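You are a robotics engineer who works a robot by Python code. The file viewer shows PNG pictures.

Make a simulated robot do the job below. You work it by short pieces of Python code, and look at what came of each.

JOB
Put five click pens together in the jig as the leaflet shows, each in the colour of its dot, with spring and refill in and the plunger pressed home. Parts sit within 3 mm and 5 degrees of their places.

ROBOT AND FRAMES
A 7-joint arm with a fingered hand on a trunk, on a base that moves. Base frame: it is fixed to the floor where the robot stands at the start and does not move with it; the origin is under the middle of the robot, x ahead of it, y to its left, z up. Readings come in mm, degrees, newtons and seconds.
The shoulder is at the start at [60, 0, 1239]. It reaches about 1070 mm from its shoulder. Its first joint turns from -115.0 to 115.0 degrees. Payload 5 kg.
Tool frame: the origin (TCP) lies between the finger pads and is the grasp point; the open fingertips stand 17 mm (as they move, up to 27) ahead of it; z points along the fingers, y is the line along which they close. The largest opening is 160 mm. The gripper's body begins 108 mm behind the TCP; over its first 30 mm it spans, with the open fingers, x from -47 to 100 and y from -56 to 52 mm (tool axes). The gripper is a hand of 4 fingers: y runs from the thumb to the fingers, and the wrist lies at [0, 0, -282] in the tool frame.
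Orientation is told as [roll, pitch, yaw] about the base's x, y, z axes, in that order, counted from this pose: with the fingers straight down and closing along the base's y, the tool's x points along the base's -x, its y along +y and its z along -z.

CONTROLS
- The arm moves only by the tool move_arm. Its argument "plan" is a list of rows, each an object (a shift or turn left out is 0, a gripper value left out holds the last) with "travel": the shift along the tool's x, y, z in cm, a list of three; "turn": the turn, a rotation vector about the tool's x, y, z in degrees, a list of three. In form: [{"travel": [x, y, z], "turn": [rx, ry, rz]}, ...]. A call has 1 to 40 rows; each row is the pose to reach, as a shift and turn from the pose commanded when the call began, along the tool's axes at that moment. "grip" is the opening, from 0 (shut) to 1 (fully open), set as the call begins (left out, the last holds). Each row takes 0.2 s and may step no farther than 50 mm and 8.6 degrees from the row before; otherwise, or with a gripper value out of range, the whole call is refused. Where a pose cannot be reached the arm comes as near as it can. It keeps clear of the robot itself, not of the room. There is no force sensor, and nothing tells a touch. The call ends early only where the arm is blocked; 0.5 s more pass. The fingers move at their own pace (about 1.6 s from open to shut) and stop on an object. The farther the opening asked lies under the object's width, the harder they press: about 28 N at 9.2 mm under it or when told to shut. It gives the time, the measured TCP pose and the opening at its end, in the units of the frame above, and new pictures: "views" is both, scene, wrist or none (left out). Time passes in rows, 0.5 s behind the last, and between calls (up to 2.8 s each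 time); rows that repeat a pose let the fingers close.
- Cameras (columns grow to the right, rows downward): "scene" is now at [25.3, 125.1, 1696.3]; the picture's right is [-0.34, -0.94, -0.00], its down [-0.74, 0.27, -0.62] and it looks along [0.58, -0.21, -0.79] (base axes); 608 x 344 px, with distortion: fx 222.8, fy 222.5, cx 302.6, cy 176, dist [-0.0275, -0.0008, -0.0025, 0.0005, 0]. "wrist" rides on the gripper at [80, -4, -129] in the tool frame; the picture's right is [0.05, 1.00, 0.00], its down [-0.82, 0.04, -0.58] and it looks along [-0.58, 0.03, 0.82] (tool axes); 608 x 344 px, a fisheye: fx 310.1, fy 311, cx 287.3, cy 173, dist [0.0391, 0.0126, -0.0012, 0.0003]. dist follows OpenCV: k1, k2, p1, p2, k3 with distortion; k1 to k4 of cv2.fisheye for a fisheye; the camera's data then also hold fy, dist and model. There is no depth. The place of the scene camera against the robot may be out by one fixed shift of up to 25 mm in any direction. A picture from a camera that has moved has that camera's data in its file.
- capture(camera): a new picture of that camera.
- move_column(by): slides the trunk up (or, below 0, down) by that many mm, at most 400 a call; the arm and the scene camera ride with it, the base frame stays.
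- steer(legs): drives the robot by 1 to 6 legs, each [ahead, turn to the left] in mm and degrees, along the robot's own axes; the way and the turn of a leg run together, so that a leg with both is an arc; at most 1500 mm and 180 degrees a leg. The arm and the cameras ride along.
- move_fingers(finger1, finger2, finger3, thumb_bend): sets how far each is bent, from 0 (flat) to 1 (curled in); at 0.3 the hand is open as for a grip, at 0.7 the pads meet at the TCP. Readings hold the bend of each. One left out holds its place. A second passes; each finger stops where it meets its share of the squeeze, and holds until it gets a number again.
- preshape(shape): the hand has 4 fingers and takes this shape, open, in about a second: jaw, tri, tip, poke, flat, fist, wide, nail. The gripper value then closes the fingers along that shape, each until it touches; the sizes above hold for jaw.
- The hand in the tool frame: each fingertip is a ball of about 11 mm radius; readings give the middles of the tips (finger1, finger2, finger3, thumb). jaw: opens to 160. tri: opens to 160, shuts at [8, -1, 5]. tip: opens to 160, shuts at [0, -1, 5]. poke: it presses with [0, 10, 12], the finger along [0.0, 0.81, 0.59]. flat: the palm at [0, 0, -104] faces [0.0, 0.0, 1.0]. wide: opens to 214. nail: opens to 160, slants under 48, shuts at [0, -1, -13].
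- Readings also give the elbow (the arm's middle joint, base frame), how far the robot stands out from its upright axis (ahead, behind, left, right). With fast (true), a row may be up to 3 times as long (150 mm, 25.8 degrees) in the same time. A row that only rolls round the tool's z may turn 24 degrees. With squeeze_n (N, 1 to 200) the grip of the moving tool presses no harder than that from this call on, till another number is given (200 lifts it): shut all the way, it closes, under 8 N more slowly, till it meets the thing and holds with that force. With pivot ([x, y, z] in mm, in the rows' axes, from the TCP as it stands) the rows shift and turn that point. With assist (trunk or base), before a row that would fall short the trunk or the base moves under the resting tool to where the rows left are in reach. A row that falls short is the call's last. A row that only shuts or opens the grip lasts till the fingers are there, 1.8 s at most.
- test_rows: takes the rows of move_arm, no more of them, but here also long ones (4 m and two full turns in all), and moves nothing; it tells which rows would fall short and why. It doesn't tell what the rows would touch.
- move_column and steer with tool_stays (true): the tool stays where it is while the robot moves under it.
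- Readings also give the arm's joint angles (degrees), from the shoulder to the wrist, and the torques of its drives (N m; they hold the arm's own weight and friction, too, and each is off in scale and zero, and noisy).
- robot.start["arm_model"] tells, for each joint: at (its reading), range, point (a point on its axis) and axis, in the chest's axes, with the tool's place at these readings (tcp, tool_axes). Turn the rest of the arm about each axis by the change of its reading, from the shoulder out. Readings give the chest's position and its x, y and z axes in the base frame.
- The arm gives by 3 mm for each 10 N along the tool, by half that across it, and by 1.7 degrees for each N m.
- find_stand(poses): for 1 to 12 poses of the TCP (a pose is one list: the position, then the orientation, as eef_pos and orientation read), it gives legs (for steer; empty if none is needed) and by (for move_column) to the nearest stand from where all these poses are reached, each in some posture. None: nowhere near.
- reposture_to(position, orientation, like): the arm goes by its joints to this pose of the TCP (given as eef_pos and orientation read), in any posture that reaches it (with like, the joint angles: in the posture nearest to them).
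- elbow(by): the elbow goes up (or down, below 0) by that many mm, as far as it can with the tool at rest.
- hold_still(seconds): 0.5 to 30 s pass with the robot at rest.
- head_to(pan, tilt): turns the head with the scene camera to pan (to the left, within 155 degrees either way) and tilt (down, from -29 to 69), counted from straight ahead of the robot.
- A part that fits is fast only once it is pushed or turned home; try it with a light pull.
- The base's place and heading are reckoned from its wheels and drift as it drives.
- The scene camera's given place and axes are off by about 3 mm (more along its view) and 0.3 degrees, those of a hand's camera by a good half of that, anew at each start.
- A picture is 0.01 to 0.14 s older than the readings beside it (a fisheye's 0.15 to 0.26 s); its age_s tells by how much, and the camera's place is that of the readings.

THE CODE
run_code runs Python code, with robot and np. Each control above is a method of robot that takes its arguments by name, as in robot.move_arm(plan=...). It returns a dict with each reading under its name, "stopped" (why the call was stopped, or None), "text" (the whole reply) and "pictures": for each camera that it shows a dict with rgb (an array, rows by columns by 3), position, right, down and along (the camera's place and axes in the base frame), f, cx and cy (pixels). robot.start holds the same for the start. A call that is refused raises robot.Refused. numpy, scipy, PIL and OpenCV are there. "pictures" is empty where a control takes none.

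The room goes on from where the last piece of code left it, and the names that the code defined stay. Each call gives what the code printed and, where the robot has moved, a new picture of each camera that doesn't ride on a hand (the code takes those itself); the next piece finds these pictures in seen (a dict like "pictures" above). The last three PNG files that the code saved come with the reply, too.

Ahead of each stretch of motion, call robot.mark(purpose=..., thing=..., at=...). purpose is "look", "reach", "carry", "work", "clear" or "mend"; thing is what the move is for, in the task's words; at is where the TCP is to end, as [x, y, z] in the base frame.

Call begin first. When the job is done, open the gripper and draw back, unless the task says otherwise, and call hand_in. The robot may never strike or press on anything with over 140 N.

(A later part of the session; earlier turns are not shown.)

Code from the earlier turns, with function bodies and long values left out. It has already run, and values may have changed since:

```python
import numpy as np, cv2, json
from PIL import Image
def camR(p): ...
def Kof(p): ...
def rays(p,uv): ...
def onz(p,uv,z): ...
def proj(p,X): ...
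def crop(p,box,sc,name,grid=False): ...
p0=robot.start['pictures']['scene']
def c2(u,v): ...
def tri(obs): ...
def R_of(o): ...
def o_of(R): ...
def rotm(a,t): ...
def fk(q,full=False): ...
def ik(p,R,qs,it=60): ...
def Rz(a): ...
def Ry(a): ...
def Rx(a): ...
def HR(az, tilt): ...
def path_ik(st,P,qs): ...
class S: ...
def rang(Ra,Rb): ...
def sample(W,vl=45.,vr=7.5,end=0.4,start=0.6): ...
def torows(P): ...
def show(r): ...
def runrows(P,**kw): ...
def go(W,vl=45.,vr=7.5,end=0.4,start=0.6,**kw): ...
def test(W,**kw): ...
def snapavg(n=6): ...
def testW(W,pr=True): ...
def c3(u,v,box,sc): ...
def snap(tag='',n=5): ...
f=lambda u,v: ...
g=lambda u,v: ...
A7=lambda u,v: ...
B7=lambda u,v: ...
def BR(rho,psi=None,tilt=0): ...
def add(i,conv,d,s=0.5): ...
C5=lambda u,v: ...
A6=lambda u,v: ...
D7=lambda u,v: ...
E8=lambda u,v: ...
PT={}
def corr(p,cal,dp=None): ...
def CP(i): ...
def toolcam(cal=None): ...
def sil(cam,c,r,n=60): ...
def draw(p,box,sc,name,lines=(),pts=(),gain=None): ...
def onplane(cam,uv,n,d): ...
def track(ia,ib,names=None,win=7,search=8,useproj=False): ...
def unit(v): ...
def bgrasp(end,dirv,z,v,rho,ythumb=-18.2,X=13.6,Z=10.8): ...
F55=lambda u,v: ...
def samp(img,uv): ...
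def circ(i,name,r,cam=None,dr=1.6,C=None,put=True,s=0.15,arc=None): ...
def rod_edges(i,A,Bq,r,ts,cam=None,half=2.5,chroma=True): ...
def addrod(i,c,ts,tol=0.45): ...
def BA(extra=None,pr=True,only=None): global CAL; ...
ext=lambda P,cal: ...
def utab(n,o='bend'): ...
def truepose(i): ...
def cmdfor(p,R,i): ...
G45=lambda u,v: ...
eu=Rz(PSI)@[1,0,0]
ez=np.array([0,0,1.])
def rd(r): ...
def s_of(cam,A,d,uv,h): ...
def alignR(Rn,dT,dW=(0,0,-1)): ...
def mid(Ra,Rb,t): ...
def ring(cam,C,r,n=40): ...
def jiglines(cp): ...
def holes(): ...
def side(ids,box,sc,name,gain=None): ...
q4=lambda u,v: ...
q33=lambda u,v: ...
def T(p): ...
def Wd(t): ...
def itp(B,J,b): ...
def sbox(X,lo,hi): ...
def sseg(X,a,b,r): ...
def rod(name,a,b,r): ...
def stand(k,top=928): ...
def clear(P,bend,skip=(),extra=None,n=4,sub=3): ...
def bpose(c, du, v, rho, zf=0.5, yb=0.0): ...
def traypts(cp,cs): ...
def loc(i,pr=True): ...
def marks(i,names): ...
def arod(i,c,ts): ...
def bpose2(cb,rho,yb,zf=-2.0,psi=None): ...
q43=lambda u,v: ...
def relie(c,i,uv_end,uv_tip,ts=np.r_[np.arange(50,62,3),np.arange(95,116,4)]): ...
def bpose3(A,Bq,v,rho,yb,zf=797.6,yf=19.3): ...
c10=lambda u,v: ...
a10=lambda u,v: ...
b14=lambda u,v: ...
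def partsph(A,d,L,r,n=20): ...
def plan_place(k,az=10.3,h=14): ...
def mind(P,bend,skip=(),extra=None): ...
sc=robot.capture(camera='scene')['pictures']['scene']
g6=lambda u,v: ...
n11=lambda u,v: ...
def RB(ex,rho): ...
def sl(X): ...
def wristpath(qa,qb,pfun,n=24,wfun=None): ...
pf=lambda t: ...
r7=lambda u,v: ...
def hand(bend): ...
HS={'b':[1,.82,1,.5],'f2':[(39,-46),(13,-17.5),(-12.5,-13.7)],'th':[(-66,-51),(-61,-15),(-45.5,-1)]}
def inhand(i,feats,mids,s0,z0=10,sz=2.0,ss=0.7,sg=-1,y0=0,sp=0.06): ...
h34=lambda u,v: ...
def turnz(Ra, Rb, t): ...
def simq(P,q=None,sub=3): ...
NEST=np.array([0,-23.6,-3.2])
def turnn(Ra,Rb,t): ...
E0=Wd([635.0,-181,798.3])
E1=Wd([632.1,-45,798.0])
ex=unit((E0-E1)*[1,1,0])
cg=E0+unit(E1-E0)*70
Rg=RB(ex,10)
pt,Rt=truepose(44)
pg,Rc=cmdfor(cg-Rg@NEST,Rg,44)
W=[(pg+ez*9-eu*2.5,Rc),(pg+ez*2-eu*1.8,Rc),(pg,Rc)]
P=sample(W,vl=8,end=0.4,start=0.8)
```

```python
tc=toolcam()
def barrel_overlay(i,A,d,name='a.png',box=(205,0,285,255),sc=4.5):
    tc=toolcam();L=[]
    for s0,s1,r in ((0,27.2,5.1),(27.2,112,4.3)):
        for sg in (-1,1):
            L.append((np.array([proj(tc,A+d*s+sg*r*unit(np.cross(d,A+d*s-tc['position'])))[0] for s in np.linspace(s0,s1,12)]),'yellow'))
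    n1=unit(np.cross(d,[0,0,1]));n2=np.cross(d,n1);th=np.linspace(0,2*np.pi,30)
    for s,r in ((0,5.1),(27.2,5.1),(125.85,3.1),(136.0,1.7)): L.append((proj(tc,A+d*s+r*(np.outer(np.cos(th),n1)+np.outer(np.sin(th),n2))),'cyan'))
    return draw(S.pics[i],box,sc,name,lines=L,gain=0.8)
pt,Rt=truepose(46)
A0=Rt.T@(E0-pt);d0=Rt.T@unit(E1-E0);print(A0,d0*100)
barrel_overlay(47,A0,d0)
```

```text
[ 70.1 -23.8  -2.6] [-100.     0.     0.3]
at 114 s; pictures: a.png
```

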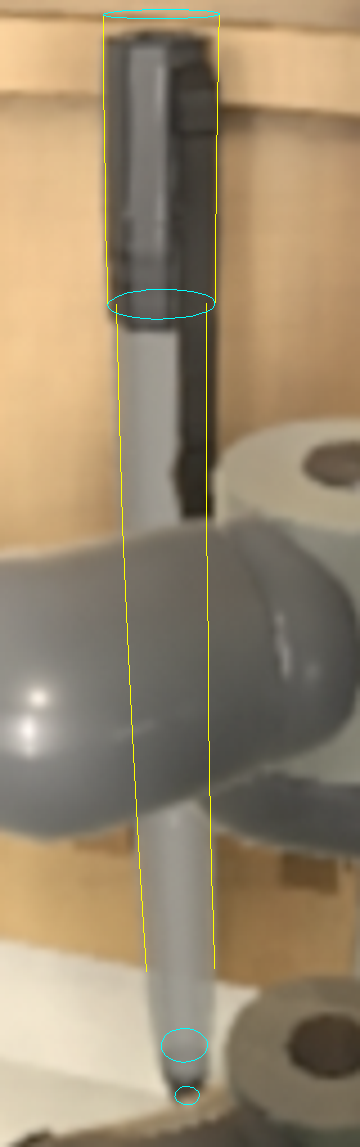

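```python
A=np.array([68.3,-23.8,-2.6]);d=unit([-1,0,0.003]);tipT=A+d*136.4;pin=A+d*68.3
def place_pose(k,h,az=10.3,lean=0):
    # true pose with the part's tip h over hole k; lean: top toward the robot (deg), about a point 8 mm down the hole
    dW=-ez*np.cos(np.radians(lean))+eu*np.sin(np.radians(lean))
    Rp=alignR(HR(az,90),d,dW);c=PT['H%d'%k]-ez*8
    return c-dW*(h+8)/np.cos(np.radians(lean))-Rp@tipT,Rp
OFFJ=np.array([-2.6,0,0.3])
ph,Rp=place_pose(4,12);pc=ph-OFFJ
c0=S.p+S.R@pin;cE=pc+Rp@pin;print(T(c0),T(cE))
def wp(c,R): return (c-R@pin,R)
W=[wp(c0+ez*40,S.R),wp(Wd([615,-135,925]),mid(S.R,Rp,0.25)),wp(Wd([555,-210,950]),mid(S.R,Rp,0.62)),wp(Wd([525,-290,945]),mid(S.R,Rp,0.9)),wp(Wd([545,-360,933]),Rp),(pc,Rp)]
P=sample(W,vl=35,vr=7.0);exs=partsph(A,d,136.4,5.5);clear(P,HS,extra=exs,n=6);testW(W);print(simq(P)[::3])
```

```text
[ 635.7 -111.4  811.6] [ 570.8 -374.8  916.9]
21 rows; nearest: [(8.7, 'jig', 'f1mid', 0), (28.4, 'tray', 'thtip', 0), (31.3, 'table', 'thtip', 0), (31.8, 'bar2', 'thtip', 17), (34.8, 'lier', 'thmid', 0), (47.7, 'liep', 'thmid', 0)]
every row is in reach
[[   0.7   50.8   -0.6  106.5    8.    15.4  152.4]
 [  -6.4   39.8   -7.2  119.1    6.4    1.3  153.6]
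 [ -13.8   38.4  -15.5  131.    10.4  -26.6  153.8]
 [ -11.3   43.6  -19.4  140.3   14.2  -61.9  154.7]
 [   0.5   55.7  -21.2  140.4   17.3 -100.   156.8]
 [  16.3   66.9  -21.6  130.5   16.6 -129.   156.3]
 [  26.3   75.9  -24.3  109.3   11.6 -138.2  158.1]]
at 114 s; pictures: scene
```

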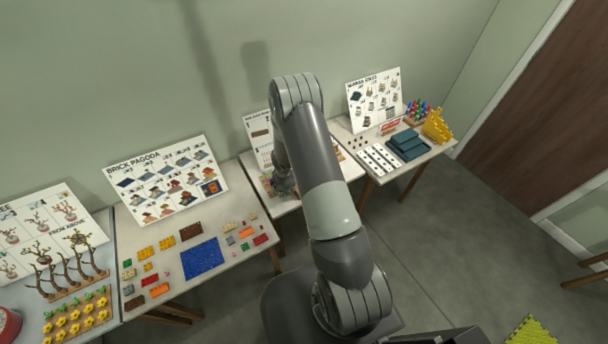

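```python
W=[wp(c0+ez*40,S.R),wp(Wd([615,-135,925]),mid(S.R,Rp,0.25)),wp(Wd([560,-210,950]),mid(S.R,Rp,0.62)),wp(Wd([533,-290,945]),mid(S.R,Rp,0.9)),wp(Wd([550,-360,933]),Rp),(pc,Rp)]
P=sample(W,vl=30,vr=6.0);clear(P,HS,extra=exs,n=4);assert mind(P,HS,extra=exs)>5
rd(runrows(P));rd(robot.hold_still(seconds=0.5))
p=snap('black over hole 2');i=len(S.pics)-1;cp=CP(i)
draw(cp,(0,0,608,344),2,'w.png',pts=[(proj(cp,PT[n]),'cyan') for n in ('h4','d4','h3','d3','jscrewR','pl0t','pl1t','rf0t','rf1t','rf2t','rf3t','rf4t')])
barrel_overlay(i,A,d)
```

```text
24 rows; nearest: [(7.9, 'jig', 'f1mid', 0), (24.6, 'bar2', 'part', 18), (27.3, 'tray', 'thtip', 0), (30.2, 'table', 'thtip', 0)]
t 118.9 stop None pos [633.6, -289.3, 916.4] ori [-47.7, 89.7, 142.8] w 43.7 q [30.9, 76.9, -18.9, 101.7, 0.8, -126.6, 149.6] chest 1238.7
   err [-1.6  0.3 -0.5] [0.2 0.1 0.2]
t 118.9 stop None pos [633.6, -289.3, 916.4] ori [-47.7, 89.7, 142.8] w 43.7 q [30.9, 76.9, -18.9, 101.7, 0.8, -126.6, 149.6] chest 1238.7
   err [-1.6  0.3 -0.5] [0.2 0.1 0.2]
   tips [[30.5, -24.7, -52.1], [-0.6, -12.3, -13.2], [-30.1, -24.8, -52.1], [-0.5, -34.0, -2.3]] [1.0, 0.82, 1.0, 0.45] tq [-0.5, -26.62, -2.5, -3.54, 0.63, -0.86, 0.12]
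t 119.4 stop None pos [633.9, -289.6, 916.3] ori [-34.3, 89.6, 156.0] w 43.7 q [30.8, 76.8, -18.9, 101.8, 0.8, -126.4, 149.5] chest 1238.7
   err [-1.3  0.  -0.6] [ 0.2  0.2 -0. ]
   tips [[30.5, -24.7, -52.1], [-0.6, -12.3, -13.2], [-30.1, -24.8, -52.1], [-0.5, -34.0, -2.3]] [1.0, 0.82, 1.0, 0.45] tq [0.13, -26.54, -3.66, -3.28, 0.41, -0.9, 0.15]
pic 48 black over hole 2
at 119 s; pictures: scene, w.png, a.png
```

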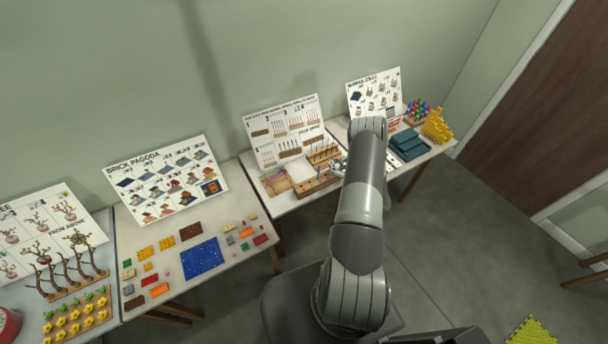

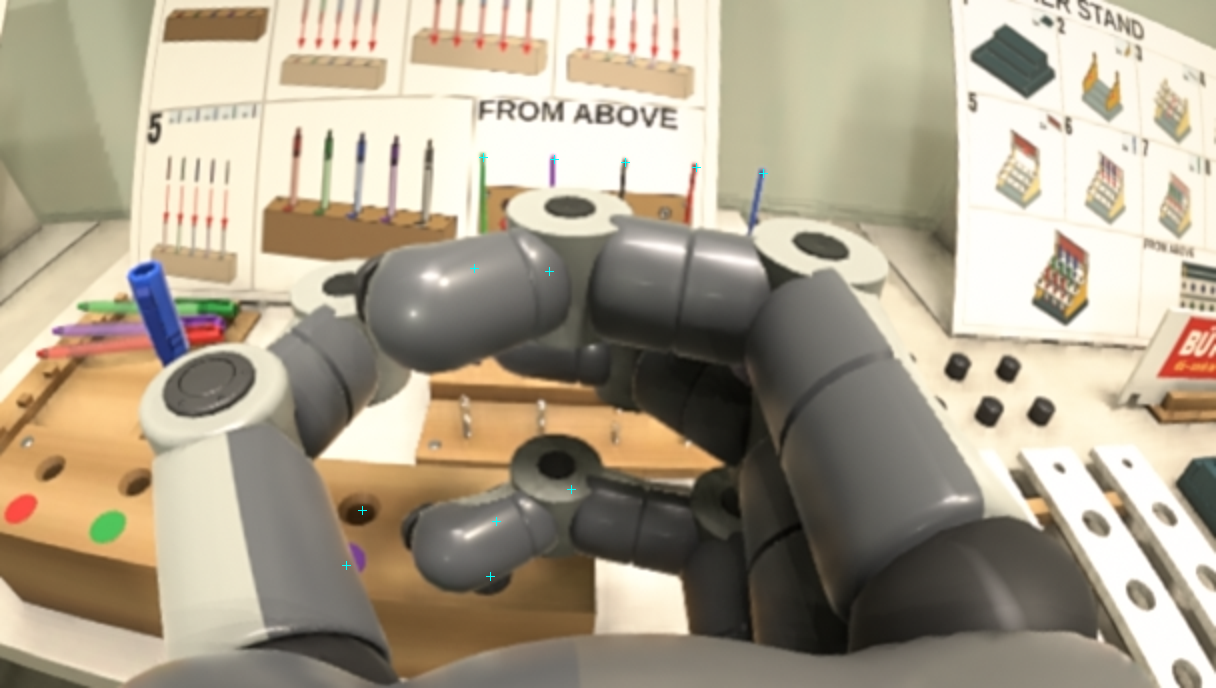

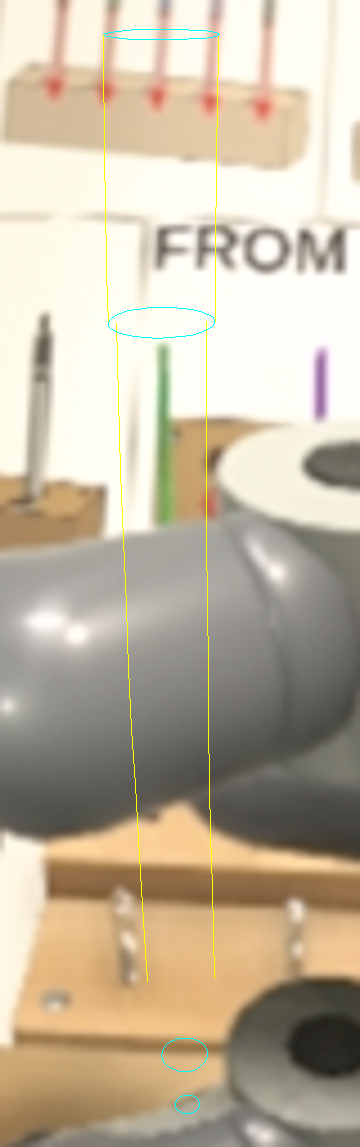

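```python
ims=[robot.capture(camera='scene')['pictures']['scene'] for _ in range(8)];ps=ims[-1];ps['rgb']=np.array([x['rgb'] for x in ims],float).mean(0).round().astype(np.uint8)
crop(ps,(235,130,385,230),8,'s.png');crop(ps,(200,170,480,344),4,'s2.png')
draw(S.pics[48],(0,120,230,344),5,'a.png')
```

```text
at 119 s; pictures: s.png, s2.png, a.png
```

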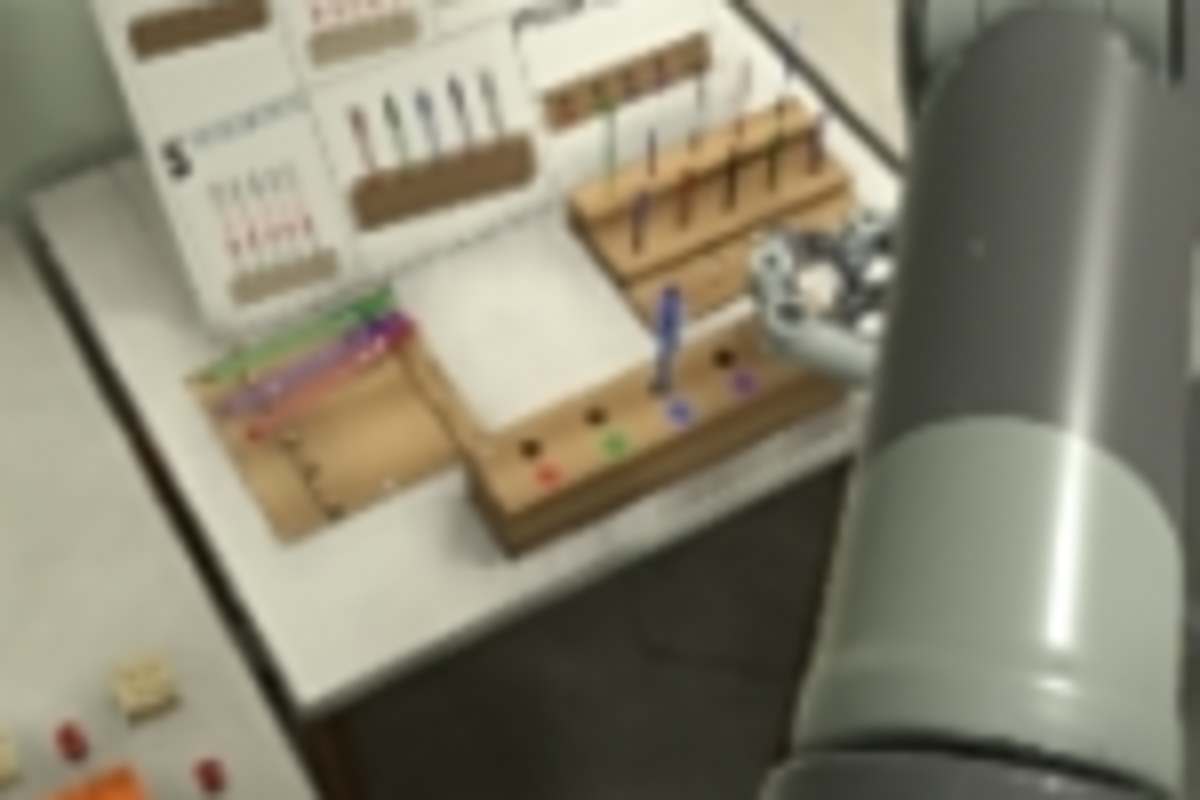

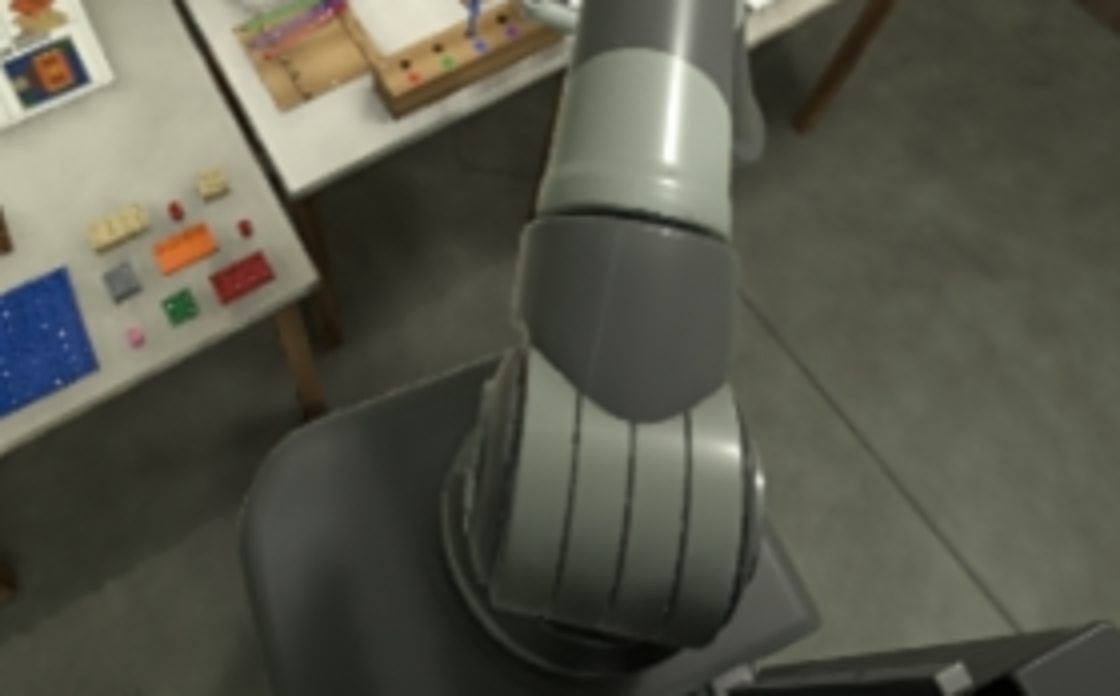

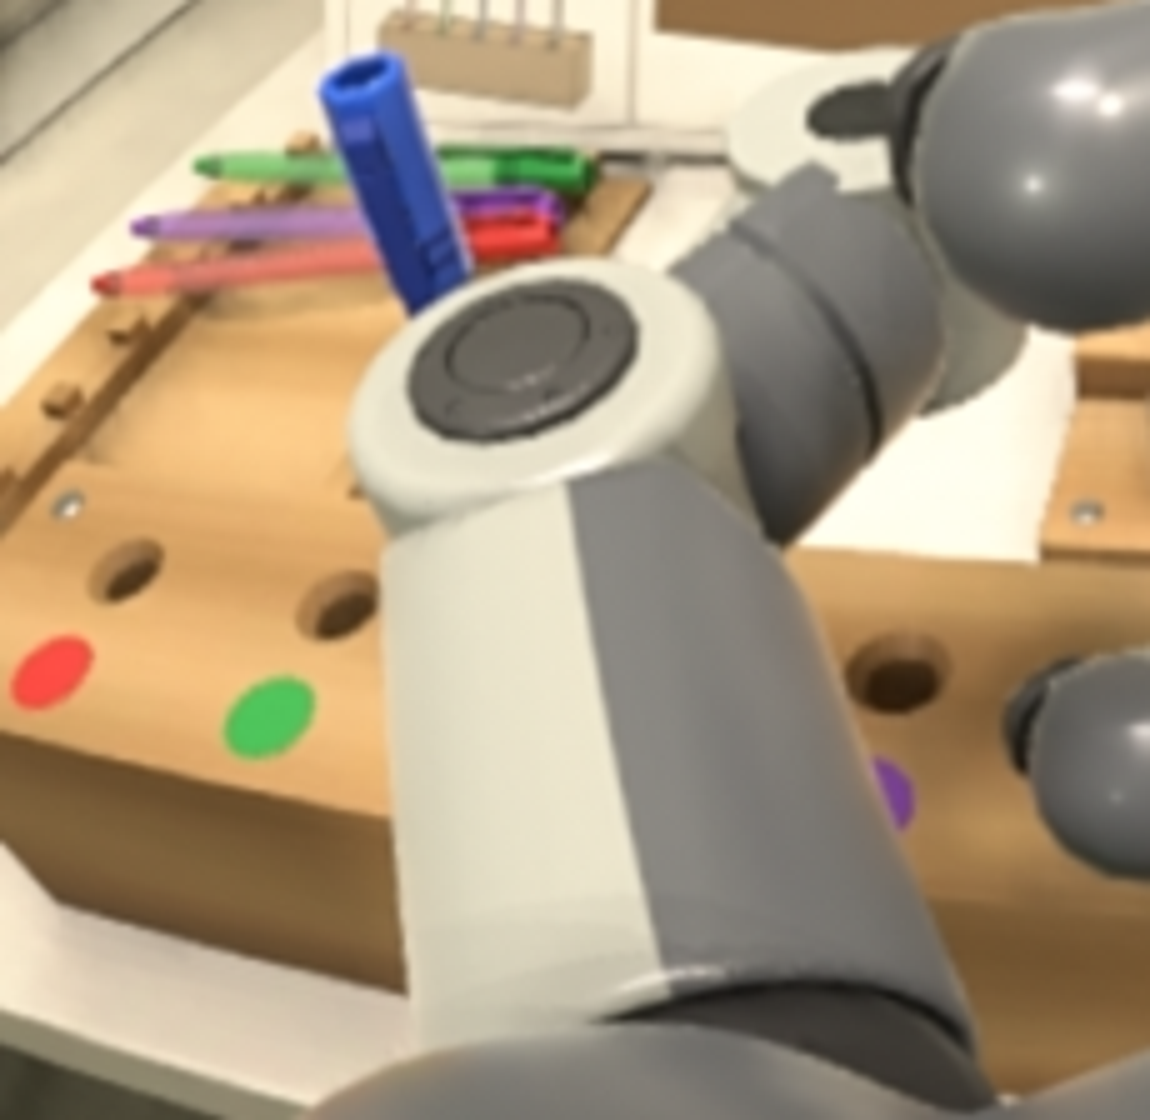

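```python
def scene(n=8):
    ims=[robot.capture(camera='scene')['pictures']['scene'] for _ in range(n)];ps=ims[-1];ps['avg']=np.array([x['rgb'] for x in ims],float).mean(0);ps['rgb']=ps['avg'].round().astype(np.uint8);return ps
ps=scene(40);SC0=ps
def stretch(ps,box,sc,name,lo=20,hi=110):
    a=np.clip((ps['avg']-lo)/(hi-lo),0,1)*255;return crop(a.astype(np.uint8),box,sc,name)
stretch(ps,(250,190,400,300),8,'s.png')
stretch(ps,(330,170,480,280),8,'s2.png',40,150)
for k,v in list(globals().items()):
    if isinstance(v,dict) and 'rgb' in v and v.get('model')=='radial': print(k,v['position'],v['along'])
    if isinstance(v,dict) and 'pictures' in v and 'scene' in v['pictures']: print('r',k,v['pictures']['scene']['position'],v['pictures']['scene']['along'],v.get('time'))
for uv in [(275,260),(300,245),(325,235),(330,205),(280,220)]: print(uv,T(onz(ps,[uv],0)),onz(ps,[uv],0))
print(proj(ps,[Wd([u,v,0]) for u,v in ((500,-200),(500,-300),(400,-250),(450,-350))]))
```

```text
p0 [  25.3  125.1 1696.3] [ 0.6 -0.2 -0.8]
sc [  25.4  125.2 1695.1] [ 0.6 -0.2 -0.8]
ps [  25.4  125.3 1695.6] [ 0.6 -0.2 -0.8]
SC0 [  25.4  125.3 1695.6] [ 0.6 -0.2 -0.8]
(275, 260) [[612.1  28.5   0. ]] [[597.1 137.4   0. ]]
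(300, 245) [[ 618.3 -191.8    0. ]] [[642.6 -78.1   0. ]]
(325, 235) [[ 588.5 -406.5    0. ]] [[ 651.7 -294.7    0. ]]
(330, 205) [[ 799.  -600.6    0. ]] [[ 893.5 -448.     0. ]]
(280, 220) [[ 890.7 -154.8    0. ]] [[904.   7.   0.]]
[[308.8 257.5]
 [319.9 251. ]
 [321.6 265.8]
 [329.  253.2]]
at 119 s; pictures: s.png, s2.png
```

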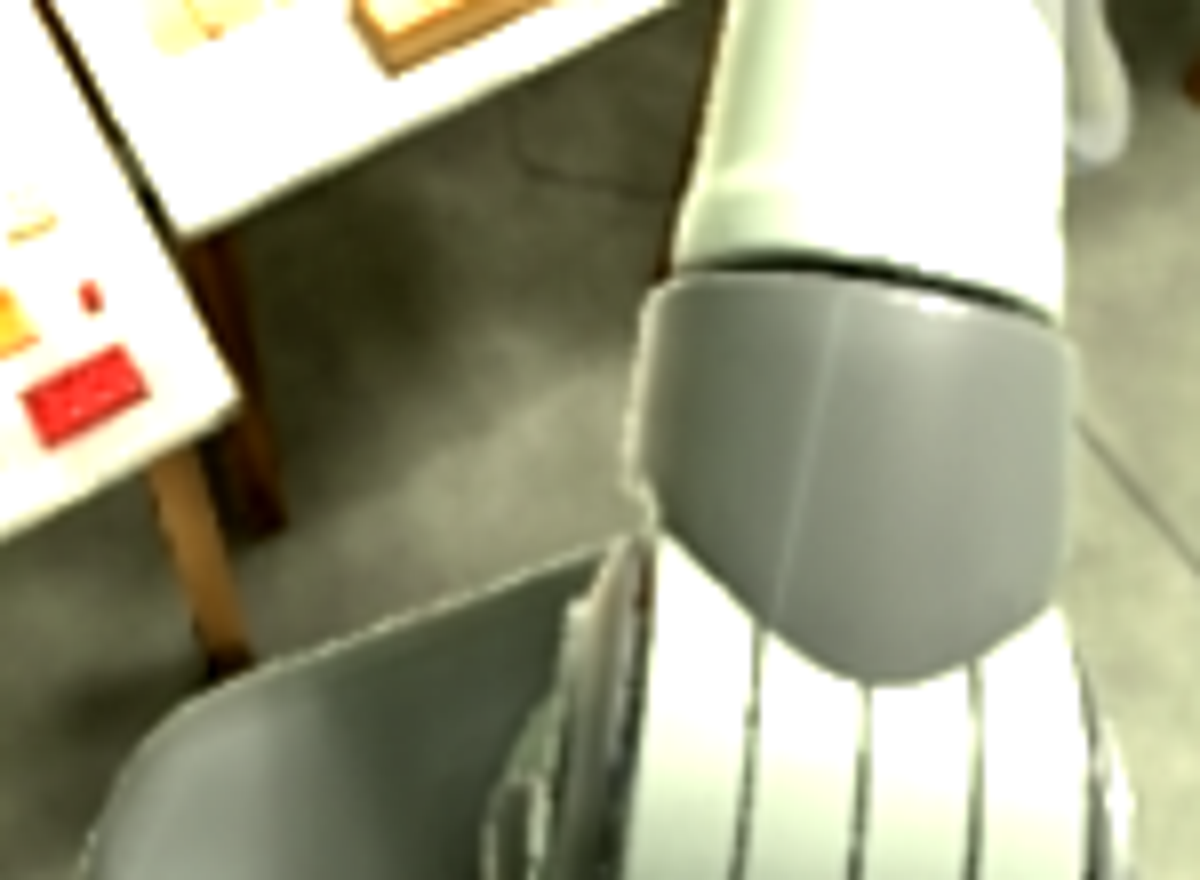

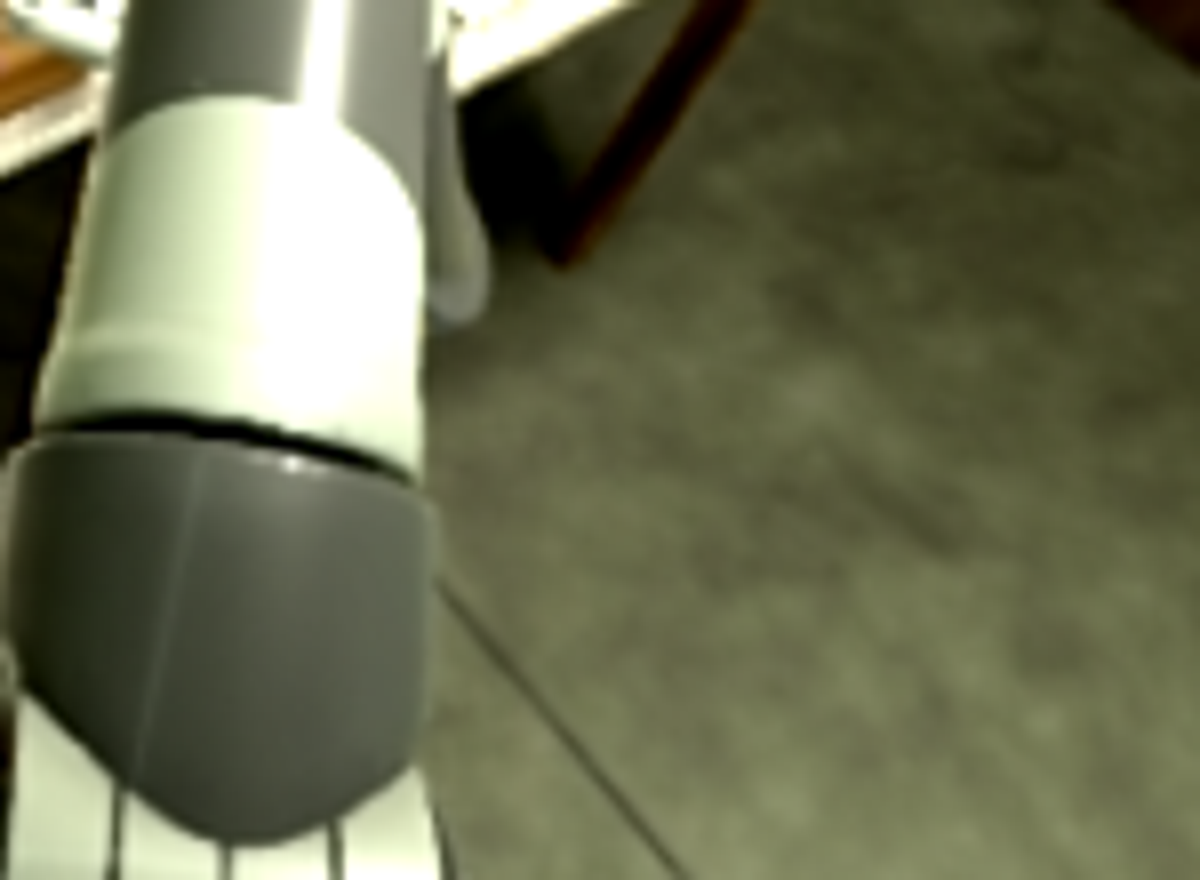

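```python
a=crop(sc,(235,130,385,230),4,'x.png');b=crop(ps,(235,130,385,230),4,'x.png');c=crop(p0,(235,130,385,230),4,'x.png')
o=Image.new('RGB',(1200,800));o.paste(a,(0,0));o.paste(b,(600,0));o.paste(c,(0,400));o.save('s.png')
draw(S.pics[48],(130,150,400,344),4.5,'a.png')
```

```text
at 119 s; pictures: x.png, s.png, a.png
```

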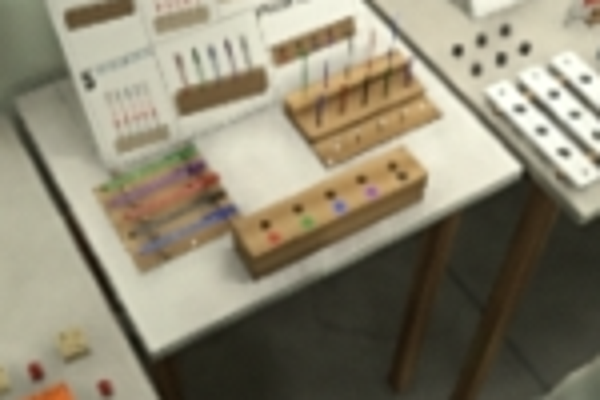

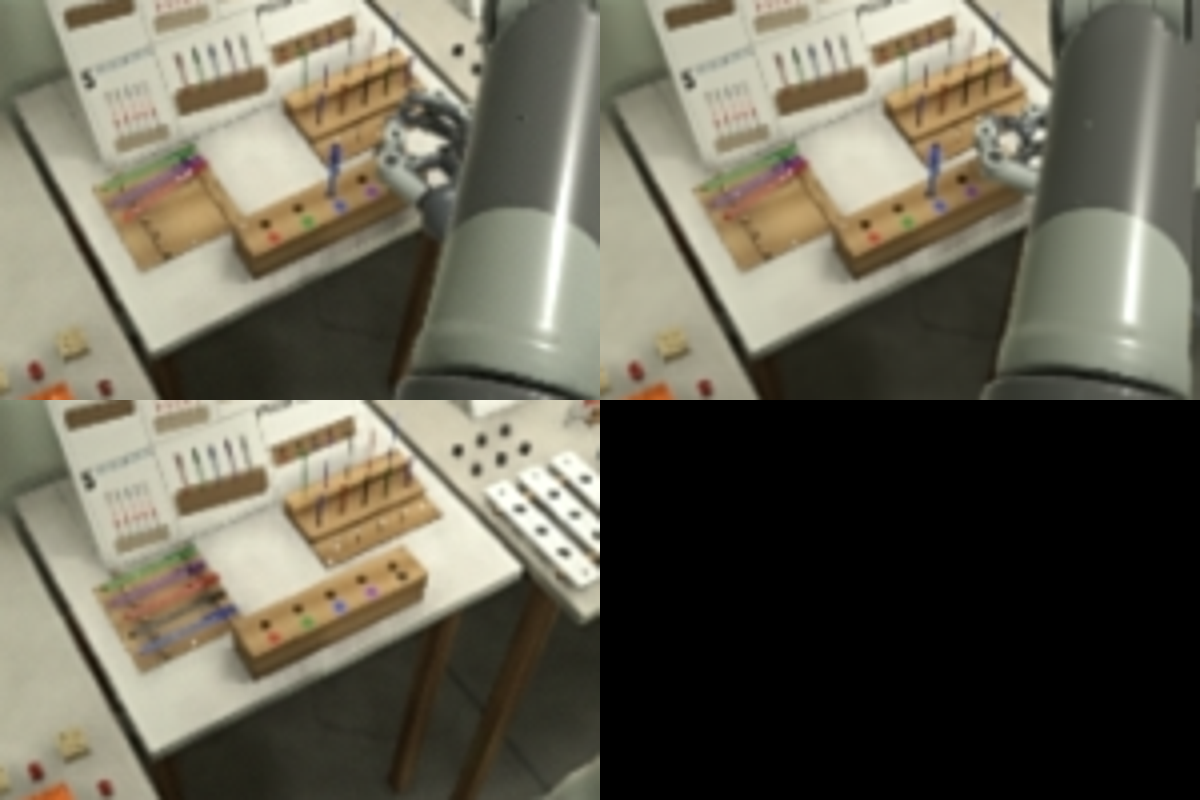

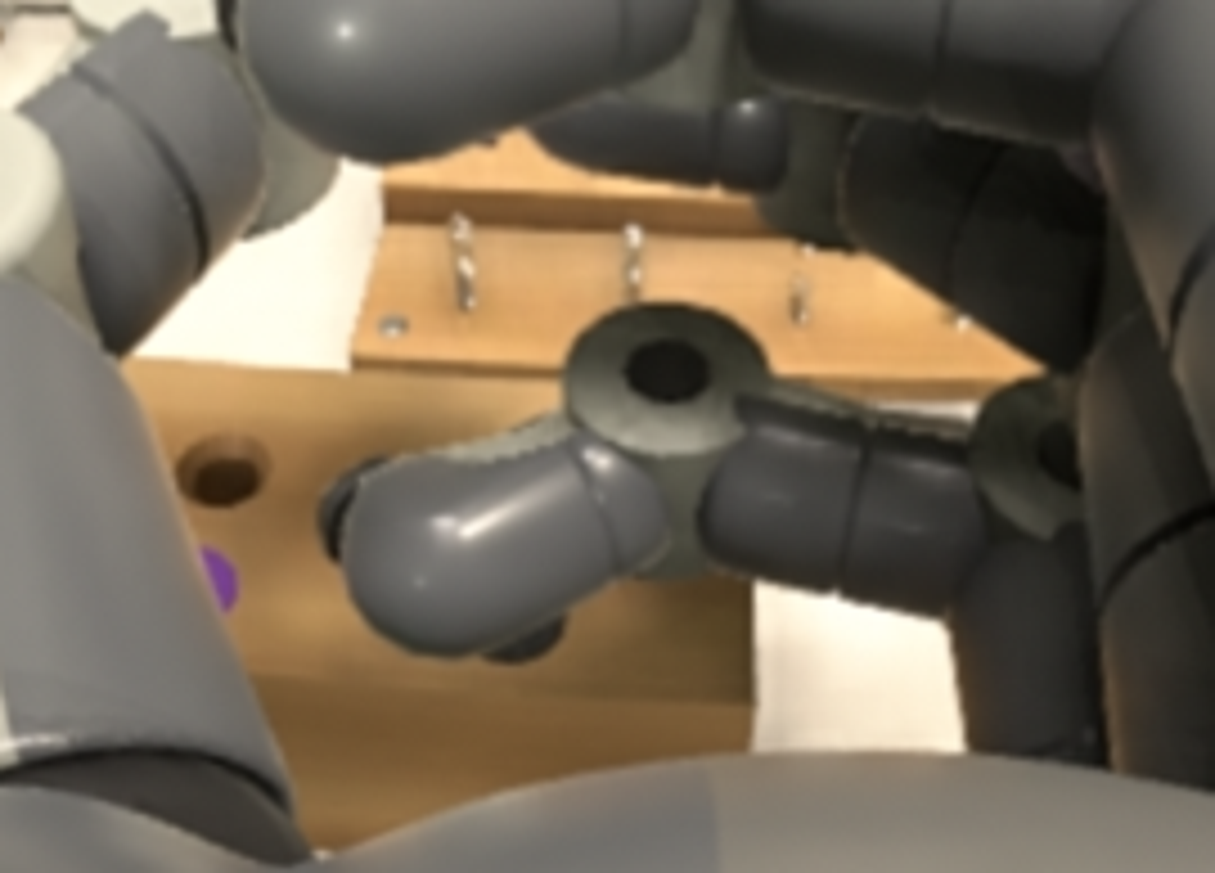

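```python
for i in list(range(4,28))+list(range(29,42)): print(i,S.pics[i]['tag'],S.pics[i]['tips'])
Rl=HR(10.3,55);pl=Wd([590,-290,1010])
W=[(S.p+ez*45-eu*5,mid(S.R,Rl,0.2)),(pl,Rl)]
P=sample(W);clear(P,HS,n=3);testW(W);print(simq(P)[::2])
```

```text
4 pre blue [[30.2, 18.9, 8.0], [0.6, 19.6, 6.8], [-29.9, 19.2, 7.2], [-0.2, -21.7, 3.9]]
5 curl [[30.2, 18.9, 8.0], [0.6, 19.6, 6.8], [-29.9, -20.6, -16.7], [-0.2, -21.7, 3.9]]
6 hover blue [[29.7, 17.0, 7.3], [-0.1, 16.9, 7.3], [-29.9, -24.3, -52.1], [-0.3, -18.9, 3.8]]
7 at blue [[30.4, 15.5, 6.1], [0.2, 15.3, 5.8], [-30.0, -25.1, -52.7], [-0.3, -18.9, 3.8]]
8 blue closed [[30.0, 13.1, 6.0], [-0.3, 12.8, 5.8], [-30.0, -25.1, -52.7], [-0.6, -13.6, 4.2]]
9 blue closed rest [[30.0, 13.1, 6.0], [-0.3, 12.8, 5.8], [-30.0, -25.1, -52.7], [-0.6, -13.6, 4.2]]
10 blue closed 2 [[29.5, 14.2, 6.0], [0.0, 13.4, 5.7], [-30.0, -25.1, -52.7], [-0.1, -13.1, 3.0]]
11 blue lifted [[29.9, 15.8, 5.3], [0.0, 15.3, 7.1], [-30.0, -25.1, -52.7], [0.3, -12.0, 3.6]]
12 blue lifted 2 [[30.0, 14.1, 6.3], [0.0, 15.3, 7.1], [-30.0, -25.1, -52.7], [0.3, -12.0, 3.6]]
13 blue over hole [[30.0, 14.1, 6.3], [0.0, 15.3, 7.1], [-30.0, -25.1, -52.7], [0.3, -12.0, 3.6]]
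14 blue in [[30.8, 14.2, 6.0], [0.0, 15.3, 7.1], [-30.0, -25.1, -52.7], [0.3, -12.0, 3.6]]
15 blue seated [[29.8, 13.5, 6.1], [-0.1, 16.7, 7.2], [-30.7, -25.9, -53.0], [0.3, -12.0, 3.6]]
16 blue pull [[29.8, 13.5, 6.1], [-0.1, 16.7, 7.2], [-30.7, -25.9, -53.0], [0.3, -12.0, 3.6]]
17 blue released [[30.5, 18.6, 6.2], [-0.6, 18.8, 7.5], [-29.6, -25.1, -53.4], [0.2, -19.1, 4.3]]
18 hover black [[30.5, 20.6, 5.0], [0.3, 21.4, 6.7], [-30.0, -24.7, -53.1], [0.2, -19.1, 4.3]]
19 black closed [[30.2, 18.8, 6.0], [0.4, 13.6, 4.8], [-30.0, -24.7, -53.1], [0.0, -12.7, 4.6]]
20 black lifted [[30.2, 18.8, 6.0], [0.0, 10.1, 2.6], [-30.0, -24.7, -53.1], [0.0, -13.3, 4.3]]
21 black missed [[30.2, 18.8, 6.0], [0.0, 10.1, 2.6], [-30.0, -24.7, -53.1], [0.0, -13.3, 4.3]]
22 black closed [[29.6, 16.7, 6.2], [0.0, 17.9, 7.3], [-30.0, -24.7, -53.1], [0.2, -11.6, 2.6]]
23 black lifted [[30.1, 16.8, 8.0], [0.0, 18.7, 7.2], [-30.0, -24.7, -53.1], [0.5, -13.5, 3.7]]
24 black missed 2 [[30.1, 16.8, 8.0], [0.0, 18.7, 7.2], [-30.0, -24.7, -53.1], [0.5, -13.5, 3.7]]
25 black closed [[30.1, 21.0, 5.8], [0.3, 19.6, 7.5], [-30.0, -24.7, -53.1], [0.0, -8.1, 1.3]]
26 black lifted [[30.1, 21.0, 5.8], [-0.3, 19.8, 9.5], [-30.0, -24.7, -53.1], [-0.1, -6.9, 2.9]]
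27 black lifted rest [[30.1, 21.0, 5.8], [-0.3, 19.8, 9.5], [-30.0, -24.7, -53.1], [-0.1, -6.9, 2.9]]
29 look dropped [[30.4, 57.5, 5.9], [-0.3, 57.6, 6.4], [-29.5, 58.2, 6.7], [-0.3, -61.4, 4.9]]
30 hover dropped [[29.9, -22.3, -28.1], [0.4, 2.1, 1.7], [-29.3, -22.4, -28.3], [0.2, -34.9, 4.6]]
31 hover dropped rest [[29.8, -25.7, -34.0], [0.4, 2.1, 1.7], [-30.1, -26.2, -34.1], [0.2, -34.9, 4.6]]
32 scoop shape [[30.7, -27.0, -45.4], [-0.2, -9.6, -10.0], [-30.6, -27.6, -44.6], [0.0, -36.0, -1.1]]
33 scoop shape [[30.2, -26.3, -50.8], [-0.2, -9.6, -10.0], [-30.3, -25.8, -49.7], [-0.4, -32.6, -4.8]]
34 scoop shape [[30.5, -24.7, -52.1], [-0.2, -9.6, -10.0], [-30.1, -24.8, -52.1], [-0.5, -61.2, 0.2]]
35 scoop shape [[30.5, -24.7, -52.1], [-0.3, -11.9, -14.2], [-30.1, -24.8, -52.1], [0.0, -55.7, 0.9]]
36 scoop shape [[30.5, -24.7, -52.1], [-0.3, -11.9, -14.2], [-30.1, -24.8, -52.1], [0.0, -46.7, -0.6]]
37 dropped low hover [[30.5, -24.7, -52.1], [-0.3, -11.9, -14.2], [-30.1, -24.8, -52.1], [0.7, -39.3, -5.5]]
38 dropped low hover [[30.5, -24.7, -52.1], [-0.3, -11.9, -14.2], [-30.1, -24.8, -52.1], [0.0, -48.7, -1.5]]
39 around dropped [[30.5, -24.7, -52.1], [-0.3, -11.9, -14.2], [-30.1, -24.8, -52.1], [-0.1, -44.0, -4.1]]
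40 dropped closed [[30.5, -24.7, -52.1], [-0.7, -10.9, -13.5], [-30.1, -24.8, -52.1], [0.3, -39.7, -3.9]]
41 dropped lifted [[30.5, -24.7, -52.1], [0.1, -11.0, -13.0], [-30.1, -24.8, -52.1], [-0.7, -37.6, -3.9]]
6 rows; nearest: [(37.0, 'bar2', 'thmid', 0), (50.0, 'jig', 'f3mid', 0), (104.5, 'table', 'f3prox', 0)]
every row is in reach
[[  26.8   70.4  -23.8  108.    -1.9 -122.6  150.7]
 [  10.3   59.3  -39.   118.8  -12.4 -106.8  153.7]
 [  -8.8   52.7  -50.5  126.3  -23.2  -89.8  156.4]]
at 119 s; pictures: scene
```

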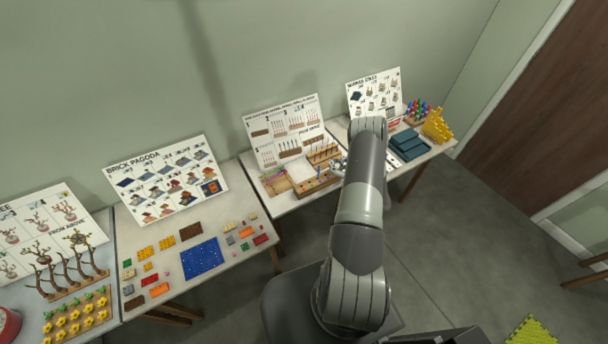

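```python
robot.mark(purpose='mend',thing='black barrel',at=[float(x) for x in pl])
rd(runrows(P,squeeze_n=30))
rd(robot.preshape(shape='nail'))
p=snap('look dropped 2');crop(p,(0,0,608,344),2,'w.png')
ps=scene(20);stretch(ps,(250,170,430,300),6.5,'s.png')
```

```text
t 121.0 stop None pos [629.9, -180.0, 1007.7] ori [0.1, 54.9, -169.4] w 43.7 q [-11.8, 49.9, -50.0, 127.9, -27.1, -82.8, 154.1] chest 1239.9
   err [-2.4 -0.2 -2.3] [-0.1  0.1  0.2]
t 121.0 stop None pos [629.9, -180.0, 1007.7] ori [0.1, 54.9, -169.4] w 43.7 q [-11.8, 49.9, -50.0, 127.9, -27.1, -82.8, 154.1] chest 1239.9
   err [-2.4 -0.2 -2.3] [-0.1  0.1  0.2]
   tips [[30.5, -24.7, -52.1], [-0.6, -12.3, -13.2], [-30.1, -24.8, -52.1], [-0.5, -34.0, -2.3]] [1.0, 0.82, 1.0, 0.45] tq [1.11, -19.45, -8.21, -4.6, 0.83, -0.77, 0.15]
t 121.9 stop None pos [630.0, -180.2, 1007.7] ori [0.1, 55.1, -169.4] w 160.3 q [-11.7, 49.9, -50.0, 127.8, -27.1, -82.9, 154.1] chest 1239.8
   err [-2.3 -0.4 -2.3] [-0.  -0.1  0.2]
   tips [[29.4, 113.5, -6.0], [1.0, 87.7, 8.1], [-30.4, 114.6, -6.0], [0.4, -88.8, 5.6]] [0.11, 0.31, 0.11, 0.31] tq [0.46, -20.14, -7.26, -5.65, 0.94, -0.63, 0.08]
pic 49 look dropped 2
at 122 s; pictures: scene, w.png, s.png
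```

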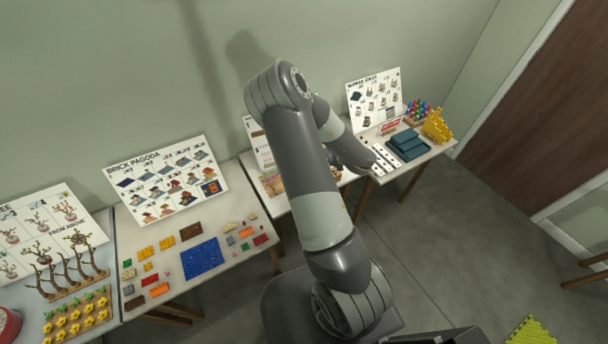

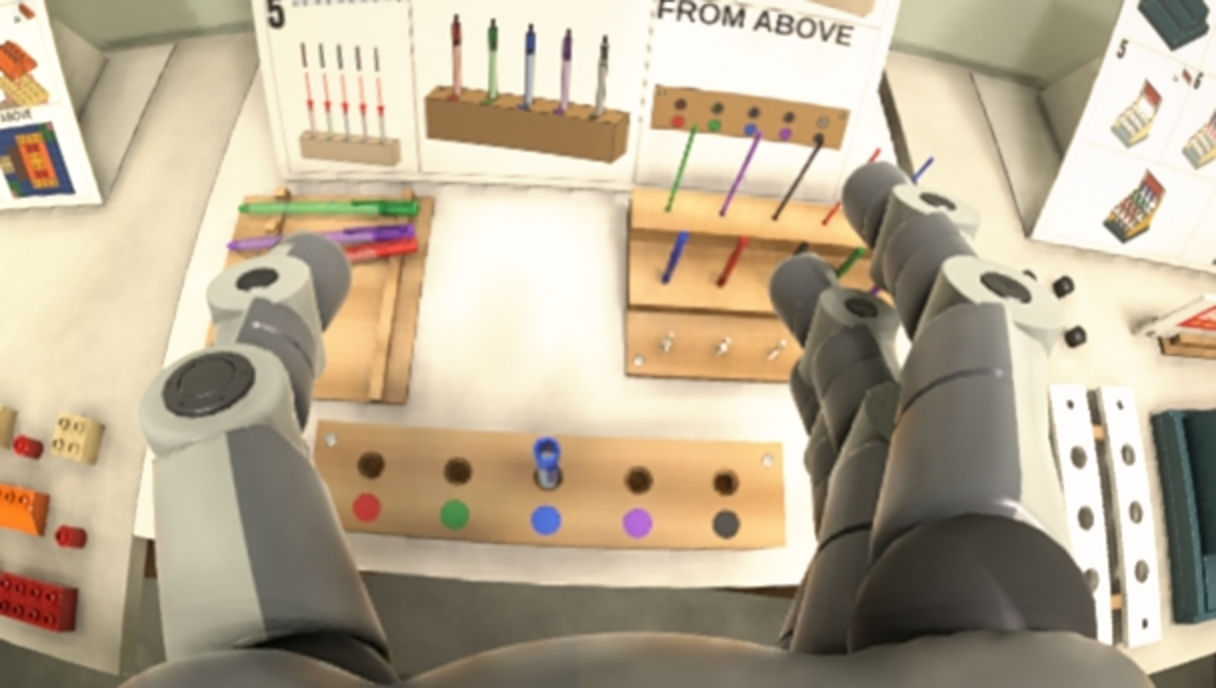

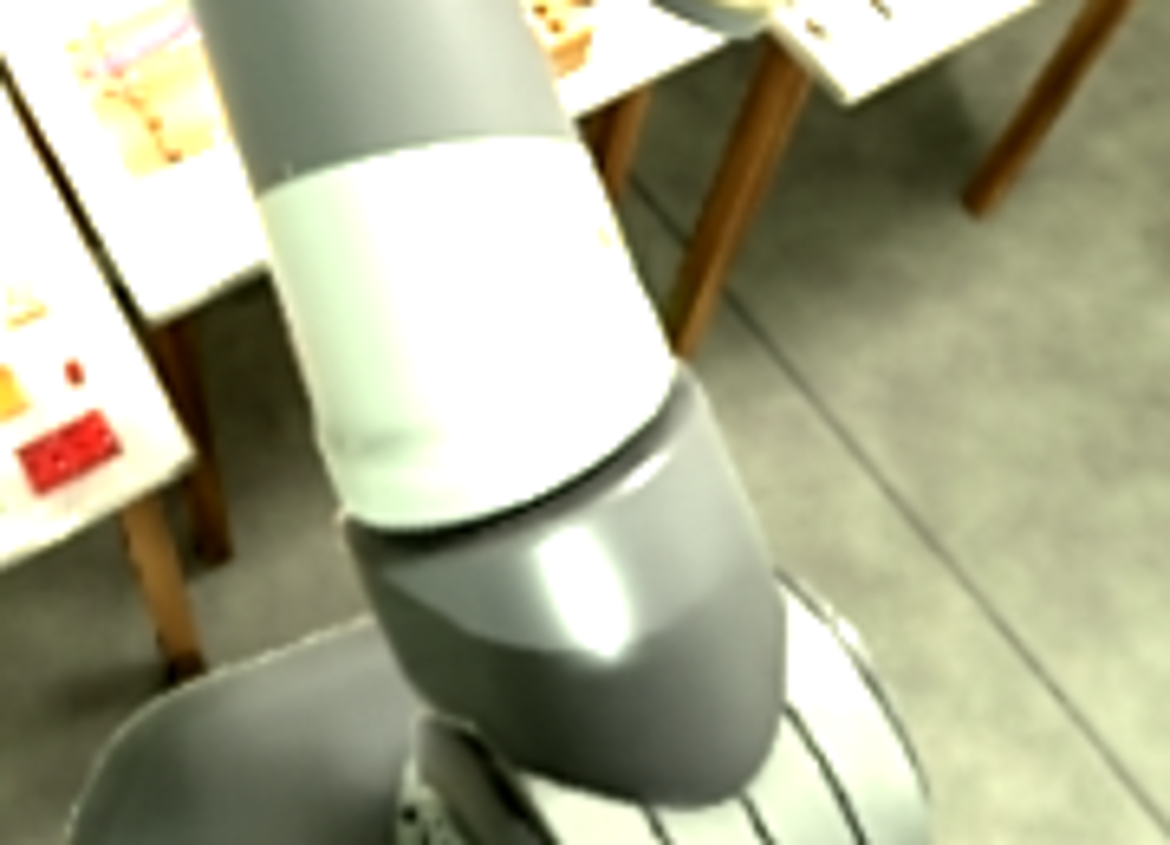

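```python
draw(S.pics[49],(330,60,608,344),4,'a.png')
for u,v,z,tl in ((410,-330,920,35),(430,-350,900,35),(440,-380,900,30)):
    Rl=HR(10.3,tl);pl=Wd([u,v,z]);W=[(Wd([480,(v-290)/2,995]),mid(S.R,Rl,0.5)),(pl,Rl)]
    P=sample(W);clear(P,[.11,.3,.11,.3],n=3);testW(W);print(simq(P)[-1])
```

```text
6 rows; nearest: [(96.0, 'bar2', 'thtip', 1), (126.4, 'jig', 'f1tip', 5), (149.1, 'table', 'f2tip', 5)]
every row is in reach
[ -3.5  59.2 -56.9 133.5 -41.2 -86.  150.6]
7 rows; nearest: [(94.3, 'bar2', 'thtip', 1), (102.1, 'jig', 'f1tip', 6), (121.5, 'table', 'f2tip', 6)]
every row is in reach
[ -1.6  62.4 -54.6 128.1 -40.  -84.9 152.3]
7 rows; nearest: [(91.1, 'bar2', 'thtip', 1), (99.0, 'jig', 'thtip', 6), (116.6, 'table', 'f2tip', 6)]
every row is in reach
[ -2.3  64.  -57.3 121.6 -47.7 -80.7 159.2]
at 122 s; pictures: scene, a.png
```

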